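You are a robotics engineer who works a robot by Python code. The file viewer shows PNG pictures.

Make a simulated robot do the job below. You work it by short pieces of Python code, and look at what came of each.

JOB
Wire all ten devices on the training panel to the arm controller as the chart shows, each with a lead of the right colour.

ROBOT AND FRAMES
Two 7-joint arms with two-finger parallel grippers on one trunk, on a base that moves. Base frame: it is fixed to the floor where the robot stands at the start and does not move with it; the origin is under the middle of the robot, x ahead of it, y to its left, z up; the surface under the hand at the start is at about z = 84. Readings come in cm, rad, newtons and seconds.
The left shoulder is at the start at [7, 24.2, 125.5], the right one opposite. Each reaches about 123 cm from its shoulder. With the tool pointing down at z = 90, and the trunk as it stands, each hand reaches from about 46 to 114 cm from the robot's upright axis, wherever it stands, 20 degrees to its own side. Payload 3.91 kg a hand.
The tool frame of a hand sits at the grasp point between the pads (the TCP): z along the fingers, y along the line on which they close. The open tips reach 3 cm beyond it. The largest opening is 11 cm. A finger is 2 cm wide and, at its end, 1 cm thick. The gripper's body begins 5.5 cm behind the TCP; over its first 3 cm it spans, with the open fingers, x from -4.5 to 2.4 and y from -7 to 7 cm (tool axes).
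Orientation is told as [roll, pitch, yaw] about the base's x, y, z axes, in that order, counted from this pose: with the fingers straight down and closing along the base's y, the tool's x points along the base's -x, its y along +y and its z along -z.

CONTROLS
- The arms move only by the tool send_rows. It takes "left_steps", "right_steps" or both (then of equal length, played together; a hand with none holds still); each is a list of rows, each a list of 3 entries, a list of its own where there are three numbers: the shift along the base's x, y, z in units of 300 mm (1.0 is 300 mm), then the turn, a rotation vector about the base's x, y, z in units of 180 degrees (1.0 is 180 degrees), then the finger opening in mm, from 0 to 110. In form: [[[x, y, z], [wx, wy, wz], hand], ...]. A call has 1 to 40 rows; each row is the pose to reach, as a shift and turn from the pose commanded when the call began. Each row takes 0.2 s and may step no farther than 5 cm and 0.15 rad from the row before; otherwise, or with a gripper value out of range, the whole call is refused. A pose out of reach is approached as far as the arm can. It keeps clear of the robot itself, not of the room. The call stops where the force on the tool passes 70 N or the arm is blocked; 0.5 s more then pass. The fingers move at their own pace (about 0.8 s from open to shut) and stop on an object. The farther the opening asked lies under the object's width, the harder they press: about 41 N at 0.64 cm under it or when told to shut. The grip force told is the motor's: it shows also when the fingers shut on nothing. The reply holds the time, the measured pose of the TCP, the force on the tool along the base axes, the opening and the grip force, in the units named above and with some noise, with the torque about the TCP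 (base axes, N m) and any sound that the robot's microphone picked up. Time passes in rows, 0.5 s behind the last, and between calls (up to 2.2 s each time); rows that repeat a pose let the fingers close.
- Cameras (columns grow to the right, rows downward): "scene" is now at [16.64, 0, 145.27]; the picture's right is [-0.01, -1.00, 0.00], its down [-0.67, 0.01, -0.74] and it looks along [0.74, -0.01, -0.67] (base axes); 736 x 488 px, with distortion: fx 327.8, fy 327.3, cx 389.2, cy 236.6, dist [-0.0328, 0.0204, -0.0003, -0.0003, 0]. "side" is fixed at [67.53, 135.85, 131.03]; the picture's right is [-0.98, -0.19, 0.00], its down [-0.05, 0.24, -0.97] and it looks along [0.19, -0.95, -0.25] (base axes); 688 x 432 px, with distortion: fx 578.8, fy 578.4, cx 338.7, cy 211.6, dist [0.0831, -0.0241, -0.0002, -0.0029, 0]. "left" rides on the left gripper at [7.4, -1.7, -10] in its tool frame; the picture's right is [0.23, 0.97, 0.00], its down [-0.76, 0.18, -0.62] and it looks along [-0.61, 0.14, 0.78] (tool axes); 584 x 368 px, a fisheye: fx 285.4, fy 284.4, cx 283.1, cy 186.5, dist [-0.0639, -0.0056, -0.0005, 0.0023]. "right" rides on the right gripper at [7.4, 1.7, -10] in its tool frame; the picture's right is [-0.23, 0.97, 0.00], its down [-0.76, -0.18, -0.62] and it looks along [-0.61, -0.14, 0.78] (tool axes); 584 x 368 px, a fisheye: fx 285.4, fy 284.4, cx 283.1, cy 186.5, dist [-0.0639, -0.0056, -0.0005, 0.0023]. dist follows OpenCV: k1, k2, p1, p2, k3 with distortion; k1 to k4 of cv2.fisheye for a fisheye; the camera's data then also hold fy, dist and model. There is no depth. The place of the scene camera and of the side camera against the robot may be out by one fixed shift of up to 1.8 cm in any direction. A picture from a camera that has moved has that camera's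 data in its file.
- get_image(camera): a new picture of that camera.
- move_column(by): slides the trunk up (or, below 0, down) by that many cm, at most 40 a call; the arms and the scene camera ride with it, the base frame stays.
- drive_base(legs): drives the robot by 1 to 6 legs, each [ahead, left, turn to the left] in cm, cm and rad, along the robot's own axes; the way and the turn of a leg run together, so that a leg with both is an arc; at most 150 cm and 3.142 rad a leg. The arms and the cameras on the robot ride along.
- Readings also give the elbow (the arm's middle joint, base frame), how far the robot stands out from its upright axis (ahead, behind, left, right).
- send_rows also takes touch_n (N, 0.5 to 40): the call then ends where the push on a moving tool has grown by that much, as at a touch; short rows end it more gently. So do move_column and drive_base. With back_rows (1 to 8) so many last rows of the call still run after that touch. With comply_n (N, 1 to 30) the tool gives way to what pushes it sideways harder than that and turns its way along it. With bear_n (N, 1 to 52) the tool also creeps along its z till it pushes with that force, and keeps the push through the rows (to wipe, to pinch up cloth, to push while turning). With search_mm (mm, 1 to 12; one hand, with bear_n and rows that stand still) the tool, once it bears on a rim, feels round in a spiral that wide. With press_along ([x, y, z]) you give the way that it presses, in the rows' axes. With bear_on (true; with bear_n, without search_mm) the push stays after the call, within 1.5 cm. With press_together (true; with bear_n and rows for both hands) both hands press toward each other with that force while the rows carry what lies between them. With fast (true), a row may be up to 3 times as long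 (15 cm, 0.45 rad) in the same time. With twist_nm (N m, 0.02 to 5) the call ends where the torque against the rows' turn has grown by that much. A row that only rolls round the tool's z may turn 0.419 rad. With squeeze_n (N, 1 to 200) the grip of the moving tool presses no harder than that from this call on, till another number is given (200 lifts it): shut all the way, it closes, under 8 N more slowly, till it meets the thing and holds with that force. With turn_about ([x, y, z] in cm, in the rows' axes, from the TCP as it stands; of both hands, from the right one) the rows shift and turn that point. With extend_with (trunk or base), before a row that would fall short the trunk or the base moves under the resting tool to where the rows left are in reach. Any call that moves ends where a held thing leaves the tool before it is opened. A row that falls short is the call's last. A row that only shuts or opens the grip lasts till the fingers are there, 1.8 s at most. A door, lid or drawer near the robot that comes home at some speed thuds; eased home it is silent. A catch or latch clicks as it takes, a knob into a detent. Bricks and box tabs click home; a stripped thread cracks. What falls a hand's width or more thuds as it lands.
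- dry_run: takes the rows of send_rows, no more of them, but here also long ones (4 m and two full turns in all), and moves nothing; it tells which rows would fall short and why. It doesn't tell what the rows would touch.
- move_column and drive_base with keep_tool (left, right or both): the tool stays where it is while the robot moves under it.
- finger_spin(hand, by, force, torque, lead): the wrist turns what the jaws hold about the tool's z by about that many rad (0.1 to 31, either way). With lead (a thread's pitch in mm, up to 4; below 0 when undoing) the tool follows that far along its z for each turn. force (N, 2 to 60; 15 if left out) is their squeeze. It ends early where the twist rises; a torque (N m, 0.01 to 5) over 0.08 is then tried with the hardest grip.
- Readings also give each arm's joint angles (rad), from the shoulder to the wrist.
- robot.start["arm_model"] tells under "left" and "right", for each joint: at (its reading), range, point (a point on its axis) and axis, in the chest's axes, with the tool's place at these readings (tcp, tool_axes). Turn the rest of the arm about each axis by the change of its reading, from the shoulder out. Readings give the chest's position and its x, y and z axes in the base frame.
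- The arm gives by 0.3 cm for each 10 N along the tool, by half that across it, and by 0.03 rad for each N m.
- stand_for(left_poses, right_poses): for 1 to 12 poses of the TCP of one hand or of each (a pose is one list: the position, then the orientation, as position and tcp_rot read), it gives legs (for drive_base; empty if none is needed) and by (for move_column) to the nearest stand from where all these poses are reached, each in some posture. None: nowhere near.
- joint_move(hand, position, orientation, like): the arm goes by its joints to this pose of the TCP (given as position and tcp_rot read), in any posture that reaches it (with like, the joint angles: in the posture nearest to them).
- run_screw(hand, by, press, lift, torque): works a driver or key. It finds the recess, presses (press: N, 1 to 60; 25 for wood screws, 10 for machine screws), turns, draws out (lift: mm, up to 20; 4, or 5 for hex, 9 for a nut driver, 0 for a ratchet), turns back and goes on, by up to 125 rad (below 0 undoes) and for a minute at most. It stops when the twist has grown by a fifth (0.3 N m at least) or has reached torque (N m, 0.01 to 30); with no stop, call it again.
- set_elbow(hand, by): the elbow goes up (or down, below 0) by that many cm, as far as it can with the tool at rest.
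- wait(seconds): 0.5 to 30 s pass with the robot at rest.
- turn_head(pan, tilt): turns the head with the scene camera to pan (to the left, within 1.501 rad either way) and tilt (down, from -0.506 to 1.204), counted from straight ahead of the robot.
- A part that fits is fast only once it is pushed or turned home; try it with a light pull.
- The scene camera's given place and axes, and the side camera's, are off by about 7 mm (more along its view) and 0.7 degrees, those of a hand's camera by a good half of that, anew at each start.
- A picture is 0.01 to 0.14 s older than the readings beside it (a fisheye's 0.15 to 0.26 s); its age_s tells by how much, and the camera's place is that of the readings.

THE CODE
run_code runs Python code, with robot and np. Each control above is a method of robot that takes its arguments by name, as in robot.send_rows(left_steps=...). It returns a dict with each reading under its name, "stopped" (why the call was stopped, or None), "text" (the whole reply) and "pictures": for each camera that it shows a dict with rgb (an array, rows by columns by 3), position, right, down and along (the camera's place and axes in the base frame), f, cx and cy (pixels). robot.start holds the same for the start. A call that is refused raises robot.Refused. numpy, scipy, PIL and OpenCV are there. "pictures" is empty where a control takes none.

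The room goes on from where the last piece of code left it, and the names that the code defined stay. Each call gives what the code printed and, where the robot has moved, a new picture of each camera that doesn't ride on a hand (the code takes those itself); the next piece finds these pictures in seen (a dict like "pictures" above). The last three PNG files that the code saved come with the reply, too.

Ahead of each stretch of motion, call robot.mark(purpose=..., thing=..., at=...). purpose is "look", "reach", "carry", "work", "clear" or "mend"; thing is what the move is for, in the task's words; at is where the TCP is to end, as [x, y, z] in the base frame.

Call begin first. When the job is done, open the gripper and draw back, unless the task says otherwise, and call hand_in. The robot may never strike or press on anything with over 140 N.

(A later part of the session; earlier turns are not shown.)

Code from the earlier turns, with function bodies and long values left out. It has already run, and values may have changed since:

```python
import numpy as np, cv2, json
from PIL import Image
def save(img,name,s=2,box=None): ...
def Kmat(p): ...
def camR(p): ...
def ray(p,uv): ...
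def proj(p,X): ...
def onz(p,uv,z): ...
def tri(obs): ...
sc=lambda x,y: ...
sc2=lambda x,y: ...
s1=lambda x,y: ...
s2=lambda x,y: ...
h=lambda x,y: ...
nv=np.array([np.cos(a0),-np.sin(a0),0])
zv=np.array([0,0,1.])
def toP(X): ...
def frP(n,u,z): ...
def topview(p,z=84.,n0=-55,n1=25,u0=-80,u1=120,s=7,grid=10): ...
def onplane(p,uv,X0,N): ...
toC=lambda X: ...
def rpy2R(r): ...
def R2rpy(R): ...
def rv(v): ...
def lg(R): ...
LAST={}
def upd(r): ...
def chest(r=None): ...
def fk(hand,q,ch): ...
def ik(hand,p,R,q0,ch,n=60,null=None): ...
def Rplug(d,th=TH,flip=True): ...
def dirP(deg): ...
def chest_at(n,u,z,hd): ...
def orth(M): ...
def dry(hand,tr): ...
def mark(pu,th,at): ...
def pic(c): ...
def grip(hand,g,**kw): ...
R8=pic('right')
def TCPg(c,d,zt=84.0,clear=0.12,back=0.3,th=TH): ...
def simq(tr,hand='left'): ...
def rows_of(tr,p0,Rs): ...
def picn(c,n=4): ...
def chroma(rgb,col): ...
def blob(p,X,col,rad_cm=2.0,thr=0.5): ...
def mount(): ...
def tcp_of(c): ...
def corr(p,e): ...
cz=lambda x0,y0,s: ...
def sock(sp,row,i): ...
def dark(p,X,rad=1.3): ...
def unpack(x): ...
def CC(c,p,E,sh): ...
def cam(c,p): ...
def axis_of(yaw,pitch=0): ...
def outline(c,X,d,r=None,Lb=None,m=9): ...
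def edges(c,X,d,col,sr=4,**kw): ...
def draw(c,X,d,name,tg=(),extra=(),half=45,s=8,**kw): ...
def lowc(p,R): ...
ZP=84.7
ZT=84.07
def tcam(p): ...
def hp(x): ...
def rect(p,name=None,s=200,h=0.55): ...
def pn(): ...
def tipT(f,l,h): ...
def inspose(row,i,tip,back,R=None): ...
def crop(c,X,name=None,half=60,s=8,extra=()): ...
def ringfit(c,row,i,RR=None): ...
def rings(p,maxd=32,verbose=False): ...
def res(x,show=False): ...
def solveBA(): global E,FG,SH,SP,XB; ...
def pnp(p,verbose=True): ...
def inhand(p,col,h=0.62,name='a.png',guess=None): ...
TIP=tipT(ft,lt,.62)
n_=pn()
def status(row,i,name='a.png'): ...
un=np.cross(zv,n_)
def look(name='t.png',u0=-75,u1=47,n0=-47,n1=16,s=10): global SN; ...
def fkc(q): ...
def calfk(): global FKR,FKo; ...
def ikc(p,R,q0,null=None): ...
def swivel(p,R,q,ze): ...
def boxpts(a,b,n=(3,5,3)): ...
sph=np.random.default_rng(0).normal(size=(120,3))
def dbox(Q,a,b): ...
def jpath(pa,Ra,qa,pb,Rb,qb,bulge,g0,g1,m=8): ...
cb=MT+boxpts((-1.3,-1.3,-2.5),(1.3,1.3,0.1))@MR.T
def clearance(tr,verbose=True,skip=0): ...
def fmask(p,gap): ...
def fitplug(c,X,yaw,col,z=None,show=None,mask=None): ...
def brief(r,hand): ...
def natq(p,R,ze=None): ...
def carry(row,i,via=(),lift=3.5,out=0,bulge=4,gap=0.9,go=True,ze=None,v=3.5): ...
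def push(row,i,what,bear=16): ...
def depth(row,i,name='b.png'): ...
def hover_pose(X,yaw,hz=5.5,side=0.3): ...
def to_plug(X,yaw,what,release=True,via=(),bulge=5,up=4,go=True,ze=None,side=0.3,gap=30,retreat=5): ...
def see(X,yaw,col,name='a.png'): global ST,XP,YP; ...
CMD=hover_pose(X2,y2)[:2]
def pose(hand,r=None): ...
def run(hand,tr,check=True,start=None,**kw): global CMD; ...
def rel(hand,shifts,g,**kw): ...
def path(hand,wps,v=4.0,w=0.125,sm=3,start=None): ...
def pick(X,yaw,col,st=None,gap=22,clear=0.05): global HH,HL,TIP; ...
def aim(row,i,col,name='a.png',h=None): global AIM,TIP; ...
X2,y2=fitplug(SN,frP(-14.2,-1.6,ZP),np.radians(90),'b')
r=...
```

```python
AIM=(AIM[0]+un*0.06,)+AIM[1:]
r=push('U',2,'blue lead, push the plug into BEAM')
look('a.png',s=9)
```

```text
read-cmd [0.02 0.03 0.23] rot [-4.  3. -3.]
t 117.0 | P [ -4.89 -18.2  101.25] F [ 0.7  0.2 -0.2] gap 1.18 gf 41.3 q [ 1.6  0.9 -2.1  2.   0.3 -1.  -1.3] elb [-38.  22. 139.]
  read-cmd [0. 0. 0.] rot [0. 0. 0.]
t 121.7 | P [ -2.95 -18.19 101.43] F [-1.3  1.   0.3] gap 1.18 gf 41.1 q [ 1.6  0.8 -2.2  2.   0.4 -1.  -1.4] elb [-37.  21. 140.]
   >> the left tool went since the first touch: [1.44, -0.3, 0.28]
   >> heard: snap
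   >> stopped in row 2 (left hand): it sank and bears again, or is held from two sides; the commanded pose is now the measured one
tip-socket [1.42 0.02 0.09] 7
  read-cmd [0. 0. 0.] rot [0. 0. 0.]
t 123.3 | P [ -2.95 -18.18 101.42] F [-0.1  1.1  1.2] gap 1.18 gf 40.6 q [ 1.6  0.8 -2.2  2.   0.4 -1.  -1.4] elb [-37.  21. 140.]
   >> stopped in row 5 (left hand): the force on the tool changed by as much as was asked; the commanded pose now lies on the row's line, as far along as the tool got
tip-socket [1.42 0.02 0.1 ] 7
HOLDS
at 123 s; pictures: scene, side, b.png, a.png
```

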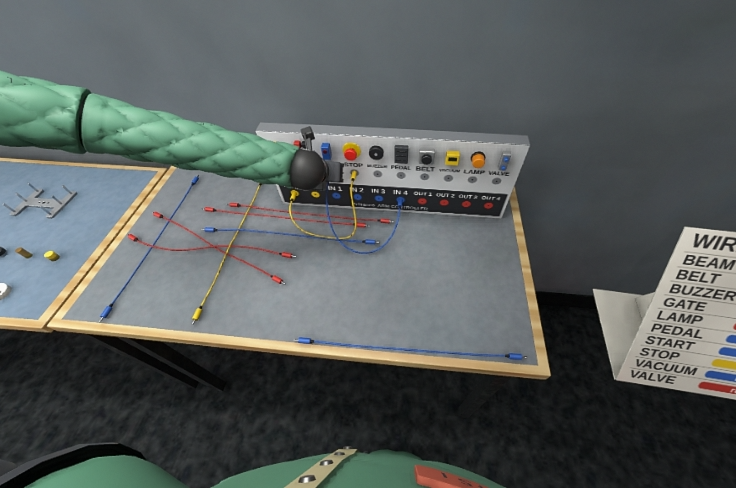

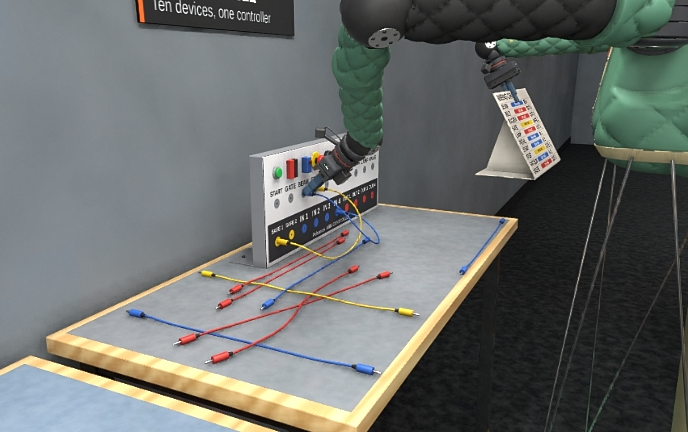

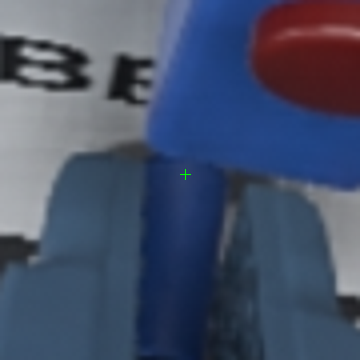

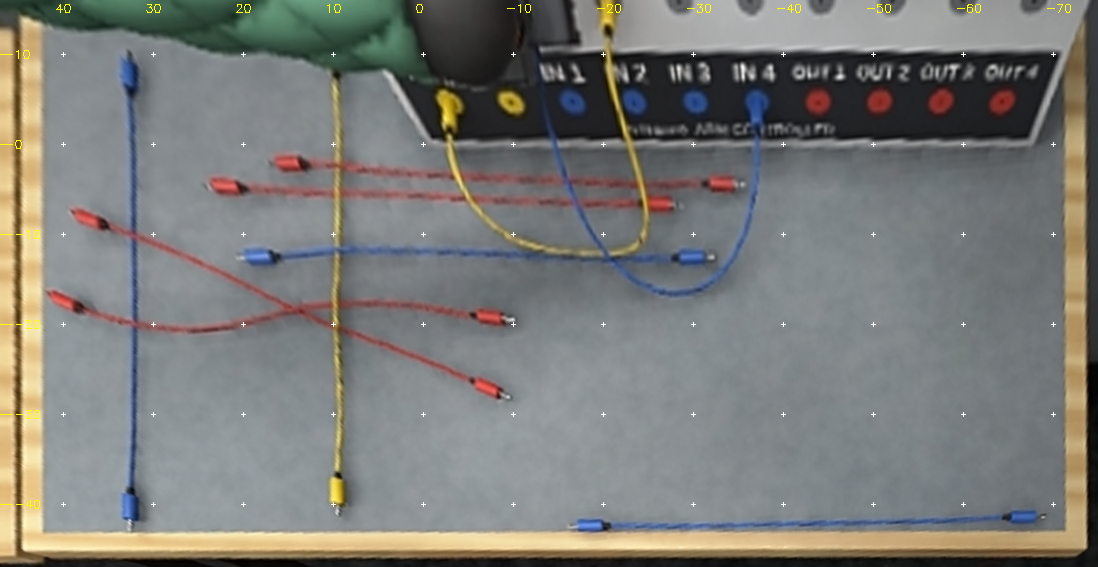

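```python
X2,y2=fitplug(SN,frP(-12.4,18.3,ZP),np.radians(92),'b')
r=to_plug(X2,y2,('blue lead, second plug','blue lead for PEDAL and IN 1, first plug'),bulge=3)
if isinstance(r,dict): see(X2,y2,'b')
```

```text
plug [-12.45  18.26  84.7 ] yaw 87.6 r 0.600 L 2.59 n 31 med 0.24
clear {'fing-dev': (2.7, 4), 'fing-plugs': (3.0, 4)}
22 qb [ 1.31  1.1  -1.84  1.77  0.7  -1.72 -0.76] every row is in reach
t 123.8 | P [ -2.94 -18.23 101.38] F [ 0.  0. -1.] gap 2.86 gf 0.0 q [ 1.6  0.8 -2.2  2.   0.4 -1.  -1.4] elb [-37.  21. 140.]
  read-cmd [-0.2  -0.07 -0.  ] rot [ 2. -3. -0.]
t 128.5 | P [-13.03  16.14  92.31] F [0.1 0.2 0.1] gap 2.95 gf 0.0 q [ 1.4  1.  -2.1  1.7  0.8 -1.6 -0.7] elb [-46.  27. 134.]
numpy/_core/fromnumeric.py:3860: RuntimeWarning: Mean of empty slice.
  return _methods._mean(a, axis=axis, dtype=dtype,
numpy/_core/_methods.py:144: RuntimeWarning: invalid value encountered in scalar divide
  ret = ret.dtype.type(ret / rcount)
pnp [] res nan px dp [-0.  0.  0.] dR [-0.  0.  0.]
plug [-12.63  18.31  84.7 ] yaw 91.4 r 0.600 L 2.59 n 31 med 0.02
at 129 s; pictures: scene, side, a.png
```

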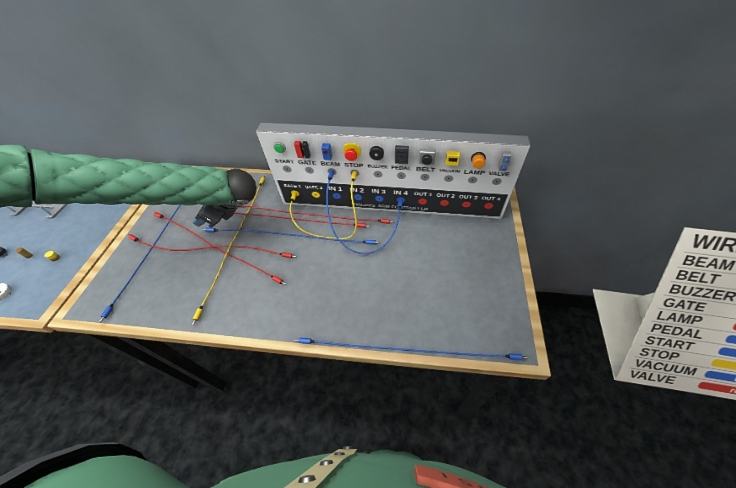

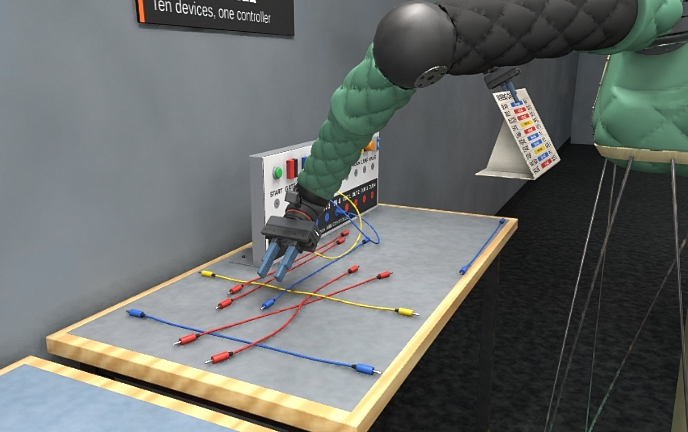

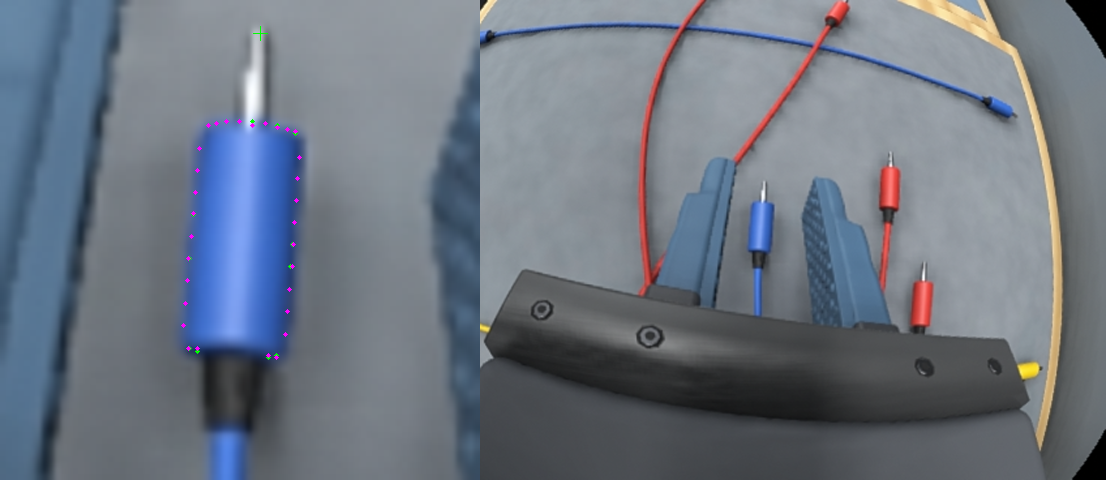

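```python
import warnings; warnings.filterwarnings('ignore')
ok=pick(XP+nv*0.08,YP,'b',gap=23,clear=0.03)
p,R=pose('left')
wps=[(p+zv*2,R,0,1.5),(frP(-13,30,98),R,0),(frP(-14,36,112),Rplug(dirP(75)),0),(frP(-17,30,125),Rplug(dirP(55)),0),(frP(-21,19,134),Rplug(dirP(30)),0)]
tr=path('left',wps,v=3.0,sm=4); clearance(tr); print(len(tr),dry('left',tr))
if ok:
    mark('carry','blue lead, drawn out from under the loops, first plug to IN 1',inspose('L',2,TIP,-1.35)[0])
    r=run('left',tr)
```

```text
clear {'body-table': (2.8, 5), 'fing-table': (0.0, 5)}
  read-cmd [-0.23 -0.08  0.13] rot [ 2. -1. -4.]
t 130.5 | P [-12.73  16.18  86.92] F [0.1 0.2 2. ] gap 1.18 gf 40.1 q [ 1.3  1.  -2.1  1.6  0.8 -1.6 -0.6] elb [-44.  26. 131.]
corner z 84.01 84.23 h 0.59
front arc 1.84 width 1.15 l0 0.02 yaw 1.9 -> tip f 3.09 l 0.08
clear {'body-table': (3.0, 0), 'fing-table': (0.2, 0)}
26 every row is in reach
  read-cmd [-0.16  0.18  0.26] rot [-1. -1. -3.]
t 136.0 | P [-21.16  19.18 134.26] F [ 0.1 -0.3 -0.5] gap 1.17 gf 40.9 q [ 1.9  1.7 -1.7  2.3  0.9 -1.3 -2. ] elb [-77.  37. 139.]
at 136 s; pictures: scene, side
```

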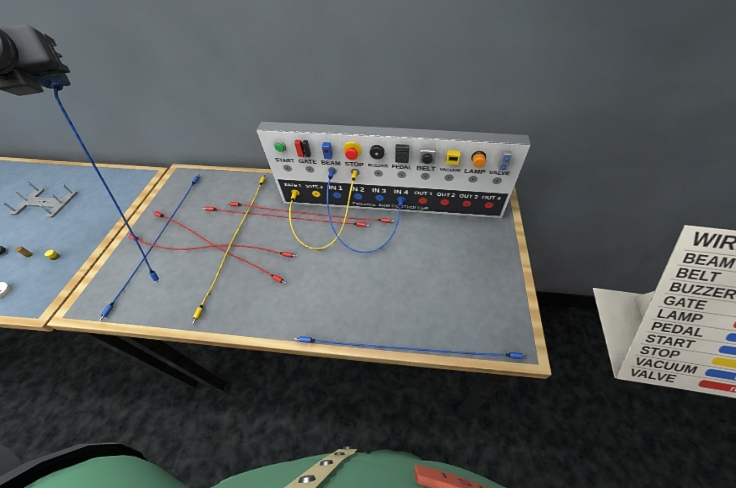

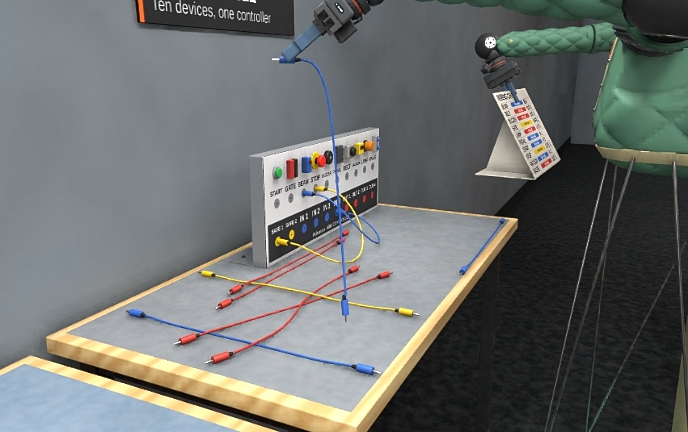

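```python
pi_,Ri=inspose('L',2,TIP,0.9)
wps=[(frP(-18,-15,134),Rplug(dirP(5)),0),(frP(-23,-55,132),Ri,0),(frP(-23,-52,127),Ri,0,2),(frP(-22,-35,119),Ri,0),(frP(-20,-20,105),Ri,0),(frP(-18,-15.5,92.5),Ri,0),(pi_-n_*4+un*2.5,Ri,0,2.0),(pi_-n_*1.5,Ri,0,1.5),(pi_,Ri,0,1.0)]
tr=path('left',wps,v=3.6,sm=4); clearance(tr); print(len(tr),dry('left',tr)); simq(tr[::3])
```

```text
clear {'fing-panel': (2.5, 50)}
51 every row is in reach
0 [ 1.86  1.64 -1.72  2.25  0.85 -1.33 -1.96] 0.0 [-76.18  36.79 139.68]
3 [ 1.84  1.23 -1.72  2.41  0.86 -1.39 -1.73] 0.0 [-55.74  32.44 145.41]
6 [ 1.8   0.53 -1.68  2.34  0.88 -1.67 -1.32] 0.0 [-29.18   7.08 150.81]
9 [ 1.71  0.45 -1.8   2.33  0.72 -1.66 -1.22] 0.0 [-26.49   2.97 146.26]
12 [ 1.53  0.94 -2.12  2.32  0.2  -1.25 -1.32] 0.0 [-42.08  24.48 137.02]
15 [ 1.41  0.85 -2.14  1.95  0.11 -0.99 -1.26] 0.0 [-38.98  21.08 132.26]
16 [ 1.42  0.8  -2.13  1.9   0.14 -0.97 -1.27] 0.0 [-37.25  19.31 132.21]
at 138 s; pictures: scene, side
```

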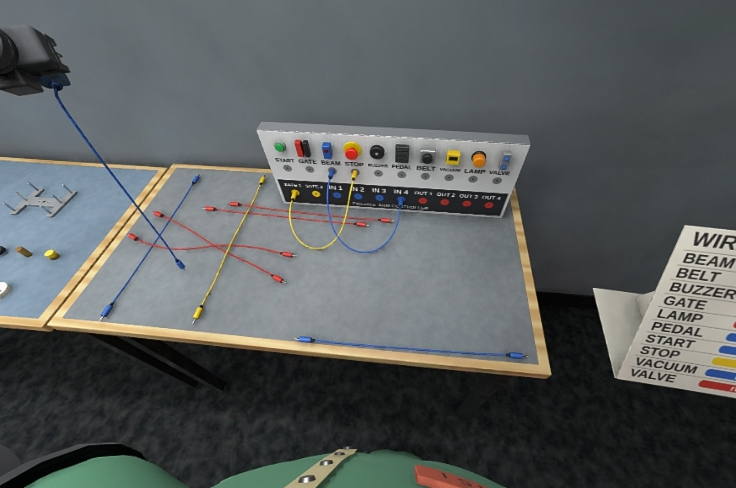

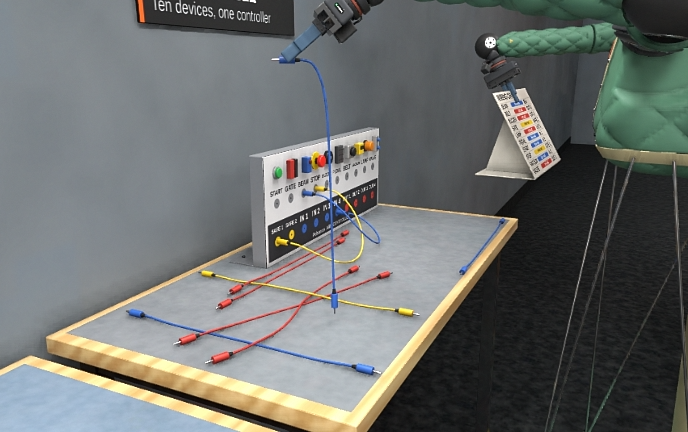

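```python
tr=path('left',wps[:6],v=3.8,sm=4); print(len(tr))
if len(tr)>40: tr=path('left',wps[:6],v=3.8*len(tr)/39.,sm=4); print(len(tr))
r=run('left',tr)
p=picn('left',2); save(p['rgb'],'a.png',1.5)
```

```text
41
40
  read-cmd [-0.26  0.12  0.08] rot [-4. -1. -1.]
t 149.2 | P [-18.26 -15.38  92.58] F [ 1.  -0.3 -0.9] gap 1.17 gf 40.8 q [ 1.3  1.  -2.1  2.2 -0.  -1.1 -1.3] elb [-45.  26. 131.]
at 149 s; pictures: scene, side, a.png
```

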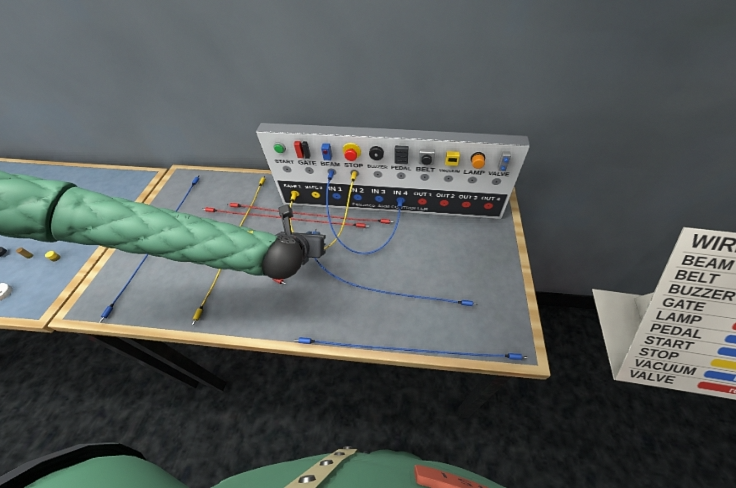

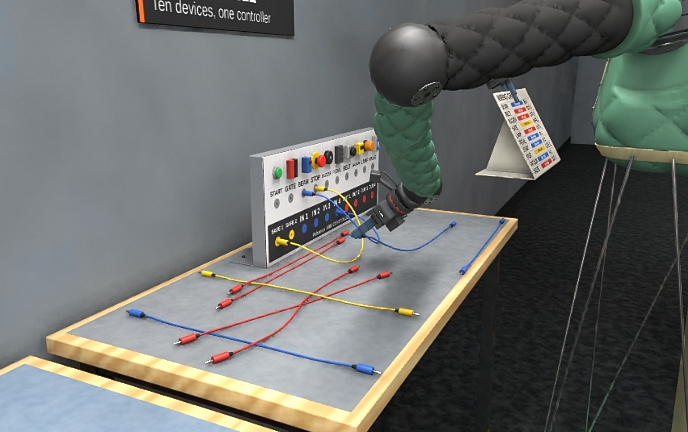

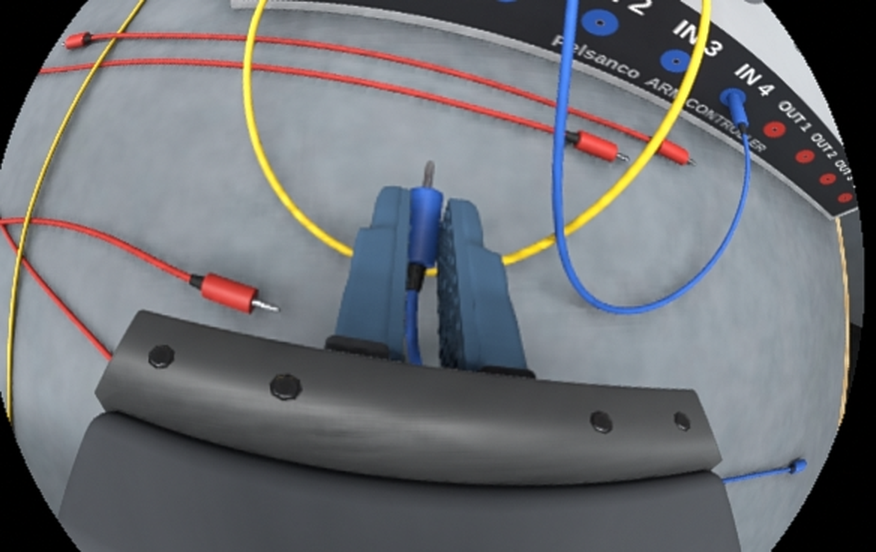

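```python
tr=path('left',wps[6:],v=2.0,sm=2); clearance(tr)
r=run('left',tr,touch_n=4)
aim('L',2,'b')
Dn=picn('side',3); save(Dn['rgb'],'b.png',5,(250,150,410,280))
```

```text
clear {'fing-panel': (2.5, 10)}
  read-cmd [-0.08  0.09 -0.1 ] rot [-4. -1. -1.]
t 155.1 | P [ -5.52 -18.14  91.35] F [ 0.4 -0.1 -0.1] gap 1.17 gf 41.3 q [ 1.4  0.8 -2.1  1.9  0.1 -1.  -1.3] elb [-38.  20. 131.]
pnp ['U3', 'U4', 'L0', 'L1', 'L2', 'L3', 'L4', 'L6'] res 0.11 px dp [-0.17  0.03  0.  ] dR [0.93 2.22 1.36]
front arc 1.83 width 1.11 l0 -0.02 yaw 0.8 -> tip f 3.08 l 0.00
tip-socket pnp [-1.06  0.04 -0.  ] cmd [-0.91 -0.08 -0.  ] read [-0.99  0.   -0.09]
at 155 s; pictures: scene, side, a.png, b.png
```

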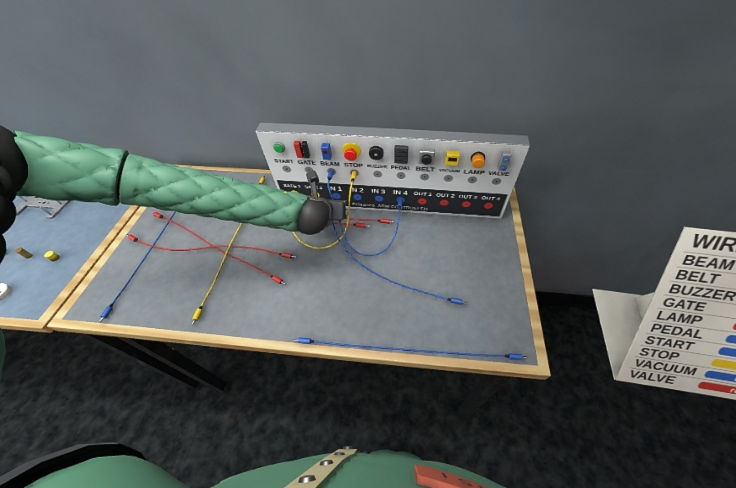

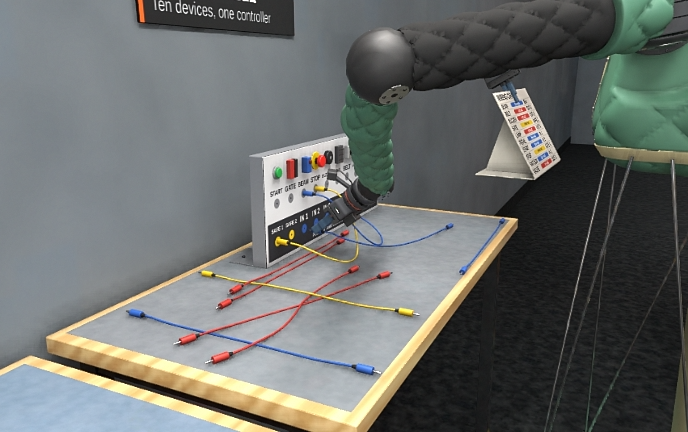

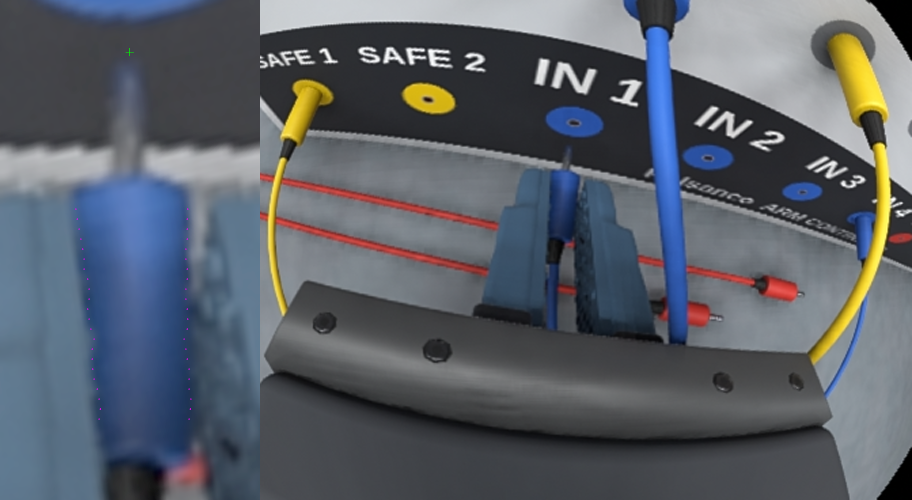

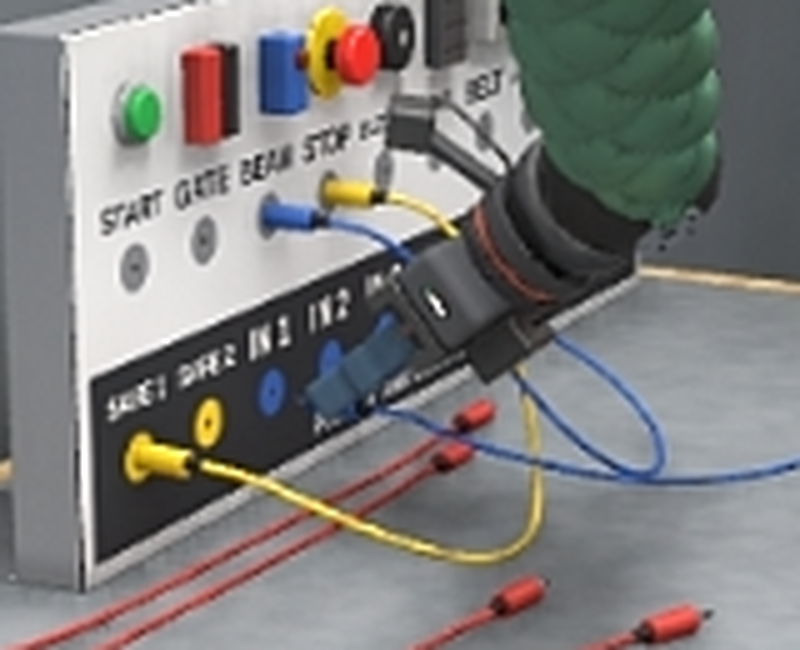

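```python
r=push('L',2,'blue lead, push the plug into IN 1')
look('a.png',s=9)
```

```text
read-cmd [-0.07  0.12  0.  ] rot [-4. -1. -1.]
t 155.8 | P [ -4.87 -18.09  91.45] F [-0.3  0.2  0.3] gap 1.17 gf 40.8 q [ 1.4  0.8 -2.1  1.9  0.1 -1.  -1.3] elb [-38.  21. 132.]
  read-cmd [0. 0. 0.] rot [0. 0. 0.]
t 160.1 | P [ -2.99 -18.14  91.69] F [-1.5  0.6  1.1] gap 1.17 gf 41.5 q [ 1.4  0.8 -2.1  1.9  0.2 -1.  -1.3] elb [-37.  20. 132.]
   >> the left tool went since the first touch: [0.98, -0.3, 0.12]
   >> heard: snap
   >> stopped in row 2 (left hand): it sank and bears again, or is held from two sides; the commanded pose is now the measured one
tip-socket [1.43 0.03 0.13] 6
  read-cmd [0. 0. 0.] rot [0. 0. 0.]
t 161.5 | P [ -3.   -18.13  91.69] F [ 0.3  0.5 -2.1] gap 1.17 gf 41.1 q [ 1.4  0.8 -2.1  1.9  0.2 -1.  -1.3] elb [-37.  20. 132.]
   >> stopped in row 4 (left hand): the force on the tool changed by as much as was asked; the commanded pose now lies on the row's line, as far along as the tool got
tip-socket [1.43 0.03 0.13] 6
HOLDS
at 161 s; pictures: scene, side, b.png, a.png
```

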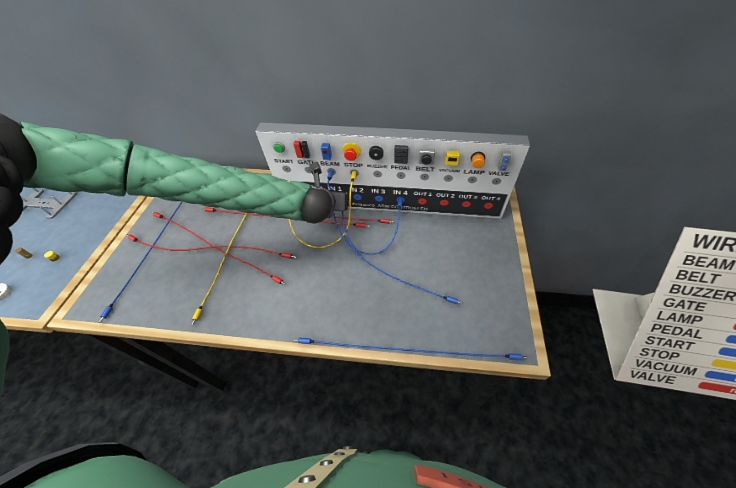

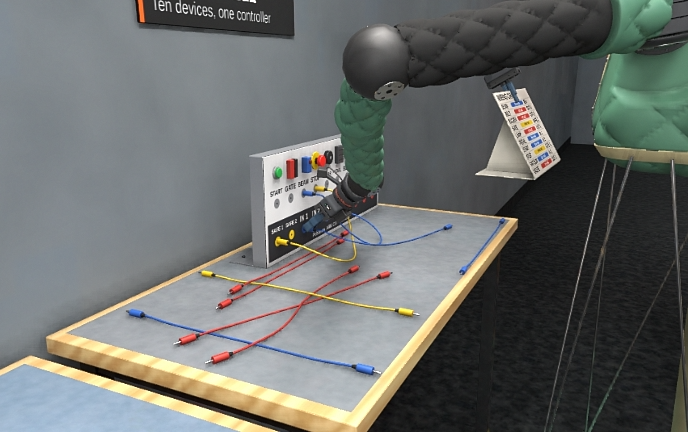

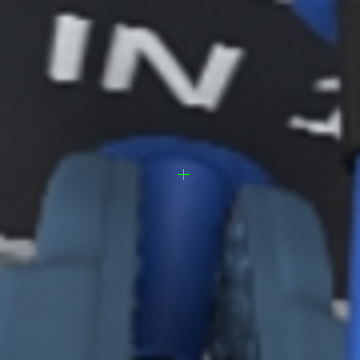

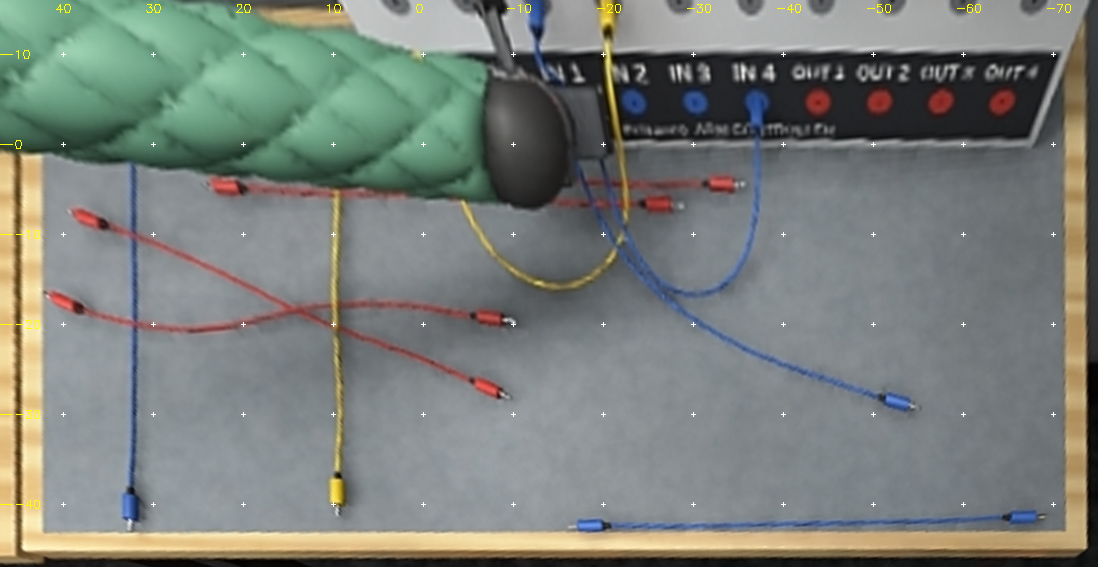

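```python
X2,y2=fitplug(SN,frP(-28.7,-52.8,ZP),np.radians(-109),'b')
r=to_plug(X2,y2,('blue lead, first plug','blue lead for PEDAL and IN 1, second plug'),via=[(frP(-19,-20,100),Rplug(dirP(-10)))],bulge=0,retreat=7)
if isinstance(r,dict): see(X2,y2,'b')
else: simq(r)
```

```text
plug [-28.61 -52.68  84.7 ] yaw -107.5 r 0.600 L 2.61 n 31 med 0.06
clear {}
28 qb [ 1.44  0.54 -2.06  1.98 -1.19  0.36 -0.92] every row is in reach
t 162.0 | P [ -3.01 -18.14  91.7 ] F [0.1 0.7 0.4] gap 2.85 gf 0.0 q [ 1.4  0.8 -2.1  1.9  0.2 -1.  -1.3] elb [-37.  20. 132.]
  read-cmd [-0.03  0.21  0.14] rot [6. 6. 5.]
t 167.9 | P [-27.73 -50.6   92.45] F [-0.2  0.4  0.2] gap 2.96 gf 0.1 q [ 1.6  0.4 -2.3  1.9 -0.5  0.2 -1.5] elb [-25.   2. 137.]
pnp [] res nan px dp [0. 0. 0.] dR [ 0. -0.  0.]
plug [-28.43 -52.68  84.7 ] yaw -106.0 r 0.600 L 2.59 n 31 med 0.04
at 168 s; pictures: scene, side, a.png
```

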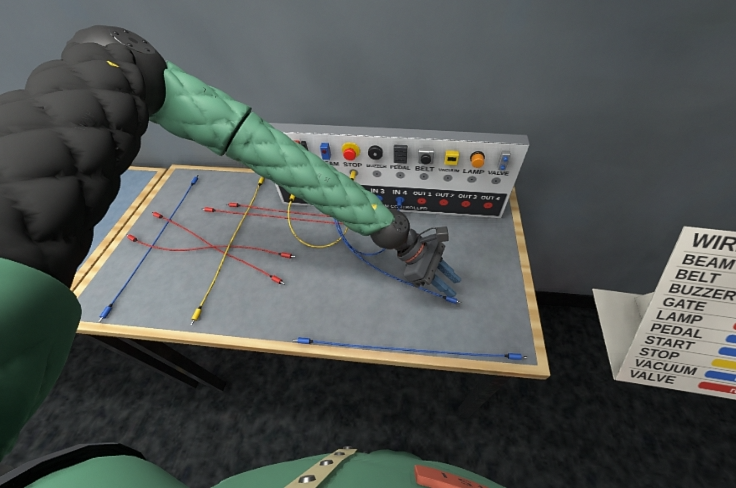

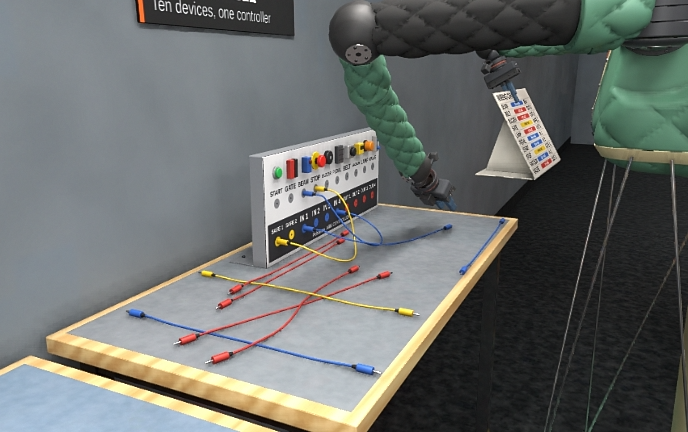

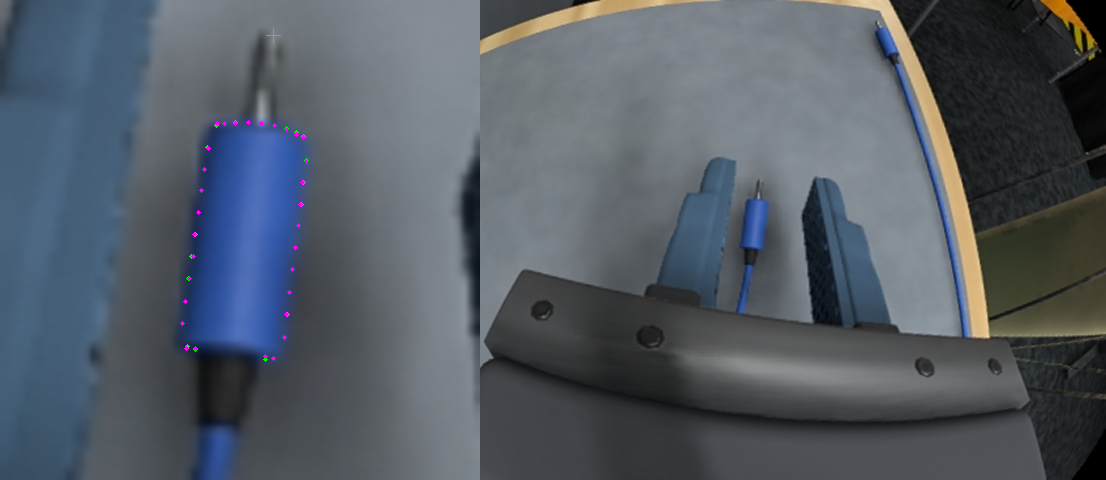

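```python
def pick(X,yaw,col,gap=23,clear=0.04):
    global HH,HL,TIP
    g,Rg=TCPg(X,axis_of(yaw),ZT,clear,0.4)
    off=(pose('left',LAST)[0]+ST[0])/2-CMD[0]; g=g-0.6*np.clip(off,-.3,.3)
    tr=path('left',[(g+zv*2.5,Rg,gap),(g,Rg,gap,1.0)],v=2.0,sm=2); clearance(tr)
    r=run('left',tr+[(g,Rg,gap),(g,Rg,0)])
    HL=picn('left'); p1,R1=tcp_of(HL); z=np.mean([lowc(p1,R1)[2],lowc(*pose('left',r))[2],ZT+clear])
    HH=float(np.clip(ZP-z,.3,.66)); print('corner z',lowc(p1,R1)[2].round(2),lowc(*pose('left',r))[2].round(2),'h',round(HH,2))
    ft,lt,yw,im=inhand(HL,col,HH); TIP=tipT(ft,lt,HH)
    ok=1.0<r['left_finger_gap']<1.3 and abs(lt)<.35 and 2.85<ft<3.6
    if not ok: print('GRIP NOT AS PLANNED'); Image.fromarray(HL['rgb']).resize((1168,736)).save('a.png')
    return ok
if pick((XP+X2)/2,YP,'b'):
    mark('carry','blue lead, second plug to PEDAL',inspose('U',5,TIP,-1.35)[0])
    r=carry('U',5,lift=5,bulge=2)
    if r: aim('U',5,'b')
```

```text
clear {'body-table': (2.8, 5), 'fing-table': (-0.0, 5)}
  read-cmd [0.06 0.08 0.04] rot [ 2.  8. -3.]
t 169.9 | P [-27.91 -50.74  86.78] F [-0.1 -0.8  0. ] gap 1.16 gf 40.8 q [ 1.5  0.4 -2.3  1.9 -0.5  0.2 -1.6] elb [-26.   2. 132.]
corner z 84.03 84.09 h 0.62
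front arc 1.85 width 1.16 l0 -0.08 yaw -1.9 -> tip f 3.10 l -0.14
clear {'body-table': (2.9, 0), 'fing-panel': (2.5, 24), 'fing-dev': (3.3, 23), 'fing-table': (0.1, 0)}
25 qb [ 1.67  0.45 -2.25  2.    0.39 -1.21 -1.06]
  read-cmd [ 0.06  0.12 -0.01] rot [-1.  4.  2.]
t 175.0 | P [ -5.37 -37.09 100.88] F [ 0.3 -0.4 -0.6] gap 1.15 gf 41.2 q [ 1.6  0.5 -2.1  2.   0.4 -1.2 -1.2] elb [-27.   6. 140.]
pnp ['U3', 'U4', 'U5', 'U6'] res 0.09 px dp [-0.36 -0.1  -0.03] dR [1.4  0.53 0.47]
front arc 1.86 width 1.15 l0 -0.03 yaw -1.0 -> tip f 3.11 l -0.06
tip-socket pnp [-1.2   0.14  0.  ] cmd [-0.89  0.08  0.  ] read [-0.84  0.21 -0.03]
at 175 s; pictures: scene, side, a.png
```

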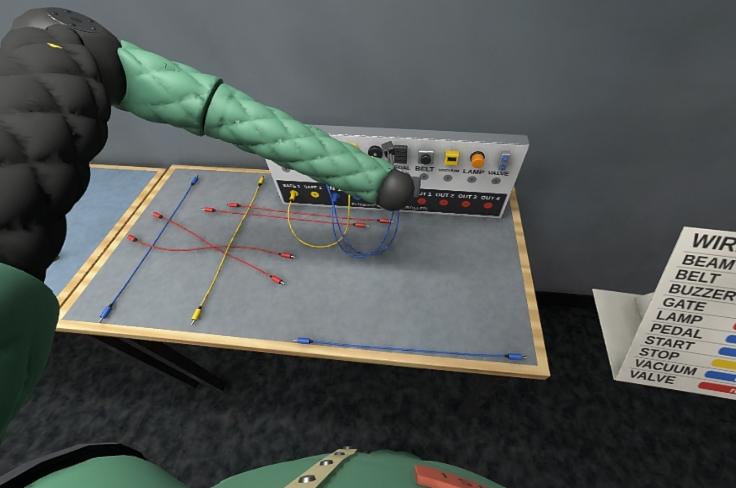

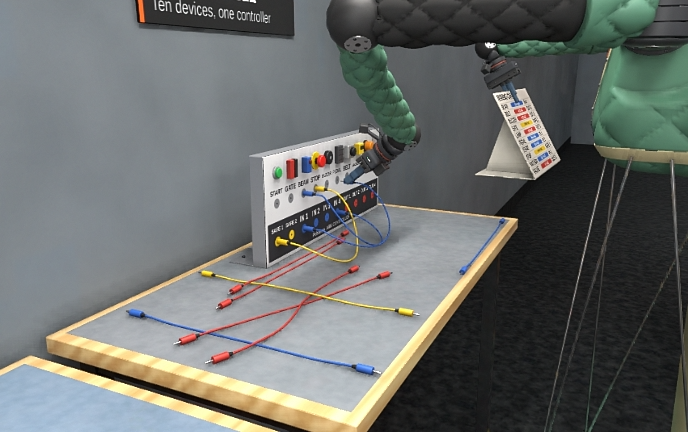

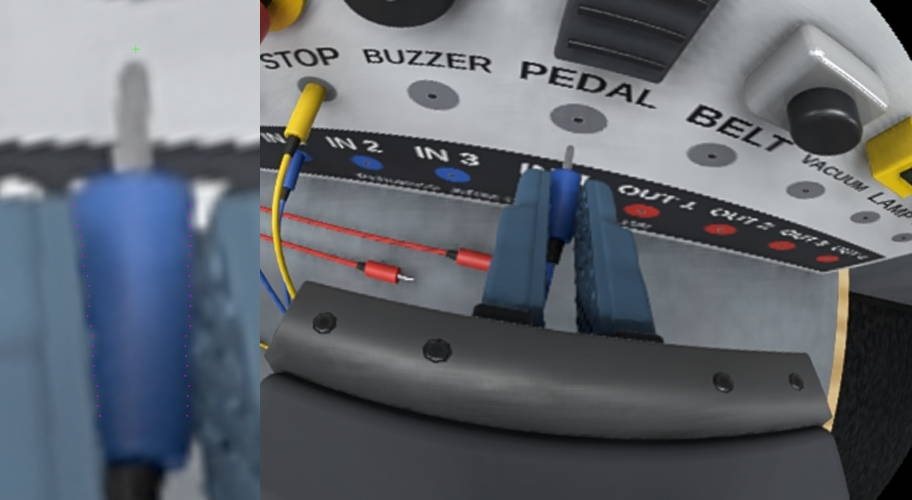

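```python
r=push('U',5,'blue lead, push the plug into PEDAL')
look('a.png',s=9)
def chartcheck():
    Rn=picn('right',3); a=R8['rgb'].astype(float).mean(2); b=Rn['rgb'].astype(float).mean(2); out=[]
    for (x0,y0,x1,y1) in[(392,180,436,204),(400,130,440,160),(225,20,290,60)]:
        t=a[y0:y1,x0:x1].astype(np.float32); w=b[y0-12:y1+12,x0-12:x1+12].astype(np.float32)
        m=cv2.matchTemplate(cv2.resize(w,None,fx=4,fy=4),cv2.resize(t,None,fx=4,fy=4),cv2.TM_CCOEFF_NORMED); j=np.unravel_index(m.argmax(),m.shape); out.append((j[1]/4-12,j[0]/4-12,round(float(m.max()),2)))
    print('chart shift px',[tuple(map(float,o)) for o in out],'gap',LAST['right_finger_gap'])
chartcheck()
```

```text
read-cmd [ 0.01 -0.04 -0.02] rot [-1.  4.  2.]
t 175.7 | P [ -4.72 -37.37 100.87] F [ 0.3 -0.6  0. ] gap 1.15 gf 40.4 q [ 1.6  0.5 -2.1  1.9  0.4 -1.2 -1.2] elb [-27.   5. 139.]
  read-cmd [0. 0. 0.] rot [0. 0. 0.]
t 188.7 | P [ -2.94 -37.38 101.1 ] F [-4.6  0.3  1.8] gap 1.15 gf 41.4 q [ 1.6  0.5 -2.1  1.9  0.5 -1.2 -1.3] elb [-26.   5. 140.]
   >> the left tool went since the first touch: [0.72, -0.26, 0.17]
   >> heard: snap
   >> stopped in row 2 (left hand): it sank and bears again, or is held from two sides; the commanded pose is now the measured one
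tip-socket [ 1.47 -0.06  0.01] 5
  read-cmd [0. 0. 0.] rot [0. 0. 0.]
t 190.5 | P [ -2.95 -37.39 101.09] F [-0.   0.4 -2.4] gap 1.15 gf 41.1 q [ 1.6  0.5 -2.1  1.9  0.5 -1.2 -1.3] elb [-26.   5. 140.]
   >> stopped in row 6 (left hand): the force on the tool changed by as much as was asked; the commanded pose now lies on the row's line, as far along as the tool got
tip-socket [ 1.47 -0.05  0.01] 5
HOLDS
chart shift px [(0.0, 0.0, 1.0), (0.0, 0.0, 1.0), (0.0, 0.0, 1.0)] gap 0.27
at 190 s; pictures: scene, side, b.png, a.png
```

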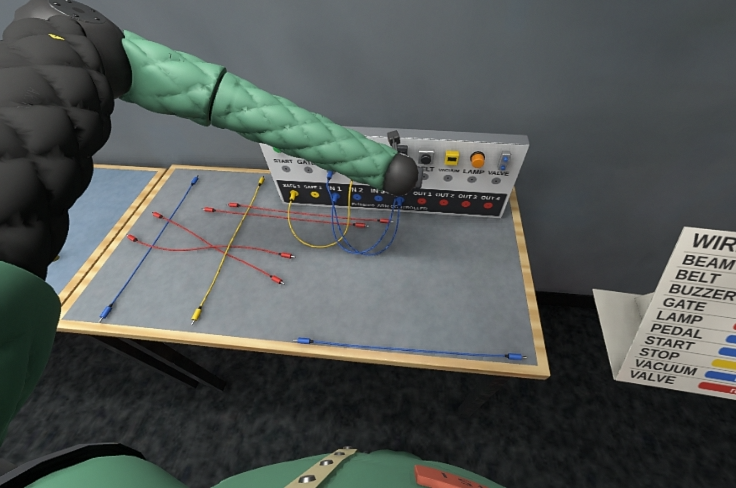

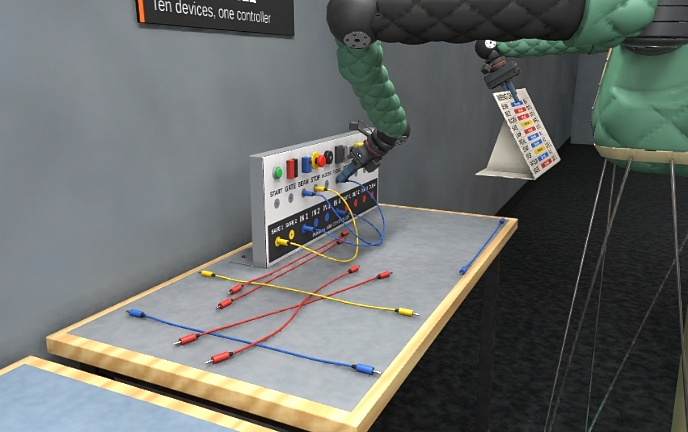

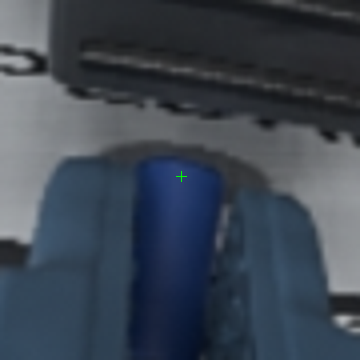

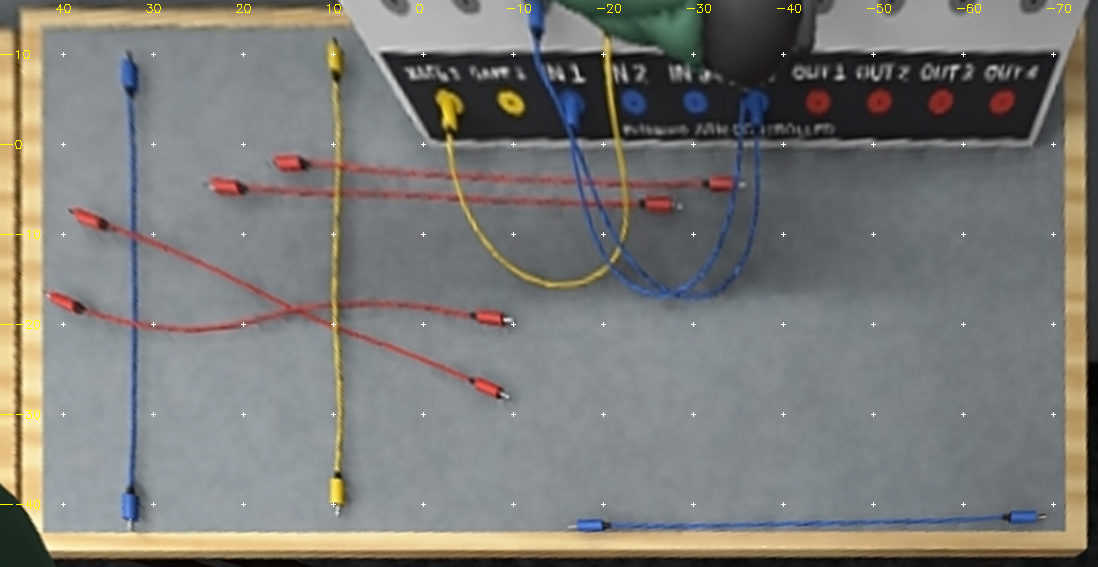

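```python
X2,y2=fitplug(SN,frP(-2.1,14.9,ZP),np.radians(88),'r')
for yy in(87,78,74,70):
    g,Rg=TCPg(X2,axis_of(np.radians(yy)),ZT,.04,.4); print(yy,end=' '); clearance([(g+zv*z,Rg,28) for z in(0,2,4,6,9,12)])
```

```text
plug [-2.04 14.88 84.7 ] yaw 89.4 r 0.600 L 2.59 n 31 med 0.16
87 clear {'body-panel': (0.0, 0), 'body-dev': (0.0, 2), 'body-table': (2.8, 0), 'fing-table': (0.0, 0)}
78 clear {'body-panel': (0.3, 0), 'body-dev': (0.0, 2), 'body-table': (2.8, 0), 'fing-table': (0.0, 0)}
74 clear {'body-panel': (0.8, 0), 'body-dev': (0.0, 2), 'body-table': (2.8, 0), 'fing-table': (0.0, 0)}
70 clear {'body-panel': (0.8, 0), 'body-dev': (0.9, 3), 'body-table': (2.8, 0), 'fing-table': (0.0, 0)}
at 190 s; pictures: none, as the robot has not moved
```

```python
BODY=np.r_[boxpts((-2.4,-6.3,-10.3),(2.4,6.3,-5.5),(3,9,4)),boxpts((-4.5,-4,-9.5),(-2.4,4,-5.5),(2,5,3)),cb,[[7,-1.5,-13],[5,-1,-14.5]],
  np.array([[3.9*np.cos(a),3.9*np.sin(a),z] for a in np.linspace(0,6.28,12) for z in(-11,-13,-15)]),sph/np.linalg.norm(sph,axis=1)[:,None]*4.8+[0,0,-19]]
r=to_plug(X2,np.radians(70),('blue lead, second plug','red lead for BELT and OUT 4, first plug'),via=[(frP(-14,-10,104),Rplug(dirP(30)))],bulge=2,side=0.6)
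if isinstance(r,dict): see(X2,y2,'r')
```

```text
clear {'body-panel': (2.0, 19), 'body-dev': (1.8, 20), 'fing-dev': (2.9, 4), 'fing-plugs': (3.3, 4)}
23 qb [ 1.34  1.   -1.86  1.66  0.59 -1.53 -0.98] every row is in reach
t 191.2 | P [ -3.06 -37.45 101.22] F [ 0.8 -0.2 -0.8] gap 2.85 gf 0.0 q [ 1.6  0.5 -2.1  1.9  0.5 -1.2 -1.3] elb [-26.   5. 140.]
  read-cmd [-0.03  0.    0.08] rot [-2. -3. -7.]
t 196.2 | P [-3.33 13.16 92.39] F [ 0.1  1.1 -0.2] gap 2.94 gf 0.0 q [ 1.5  0.9 -2.1  1.6  0.6 -1.4 -0.9] elb [-42.  24. 134.]
pnp [] res nan px dp [-0.  0.  0.] dR [ 0. -0.  0.]
plug [-2.2  14.95 84.7 ] yaw 87.5 r 0.601 L 2.60 n 31 med 0.19
at 196 s; pictures: scene, side, a.png
```

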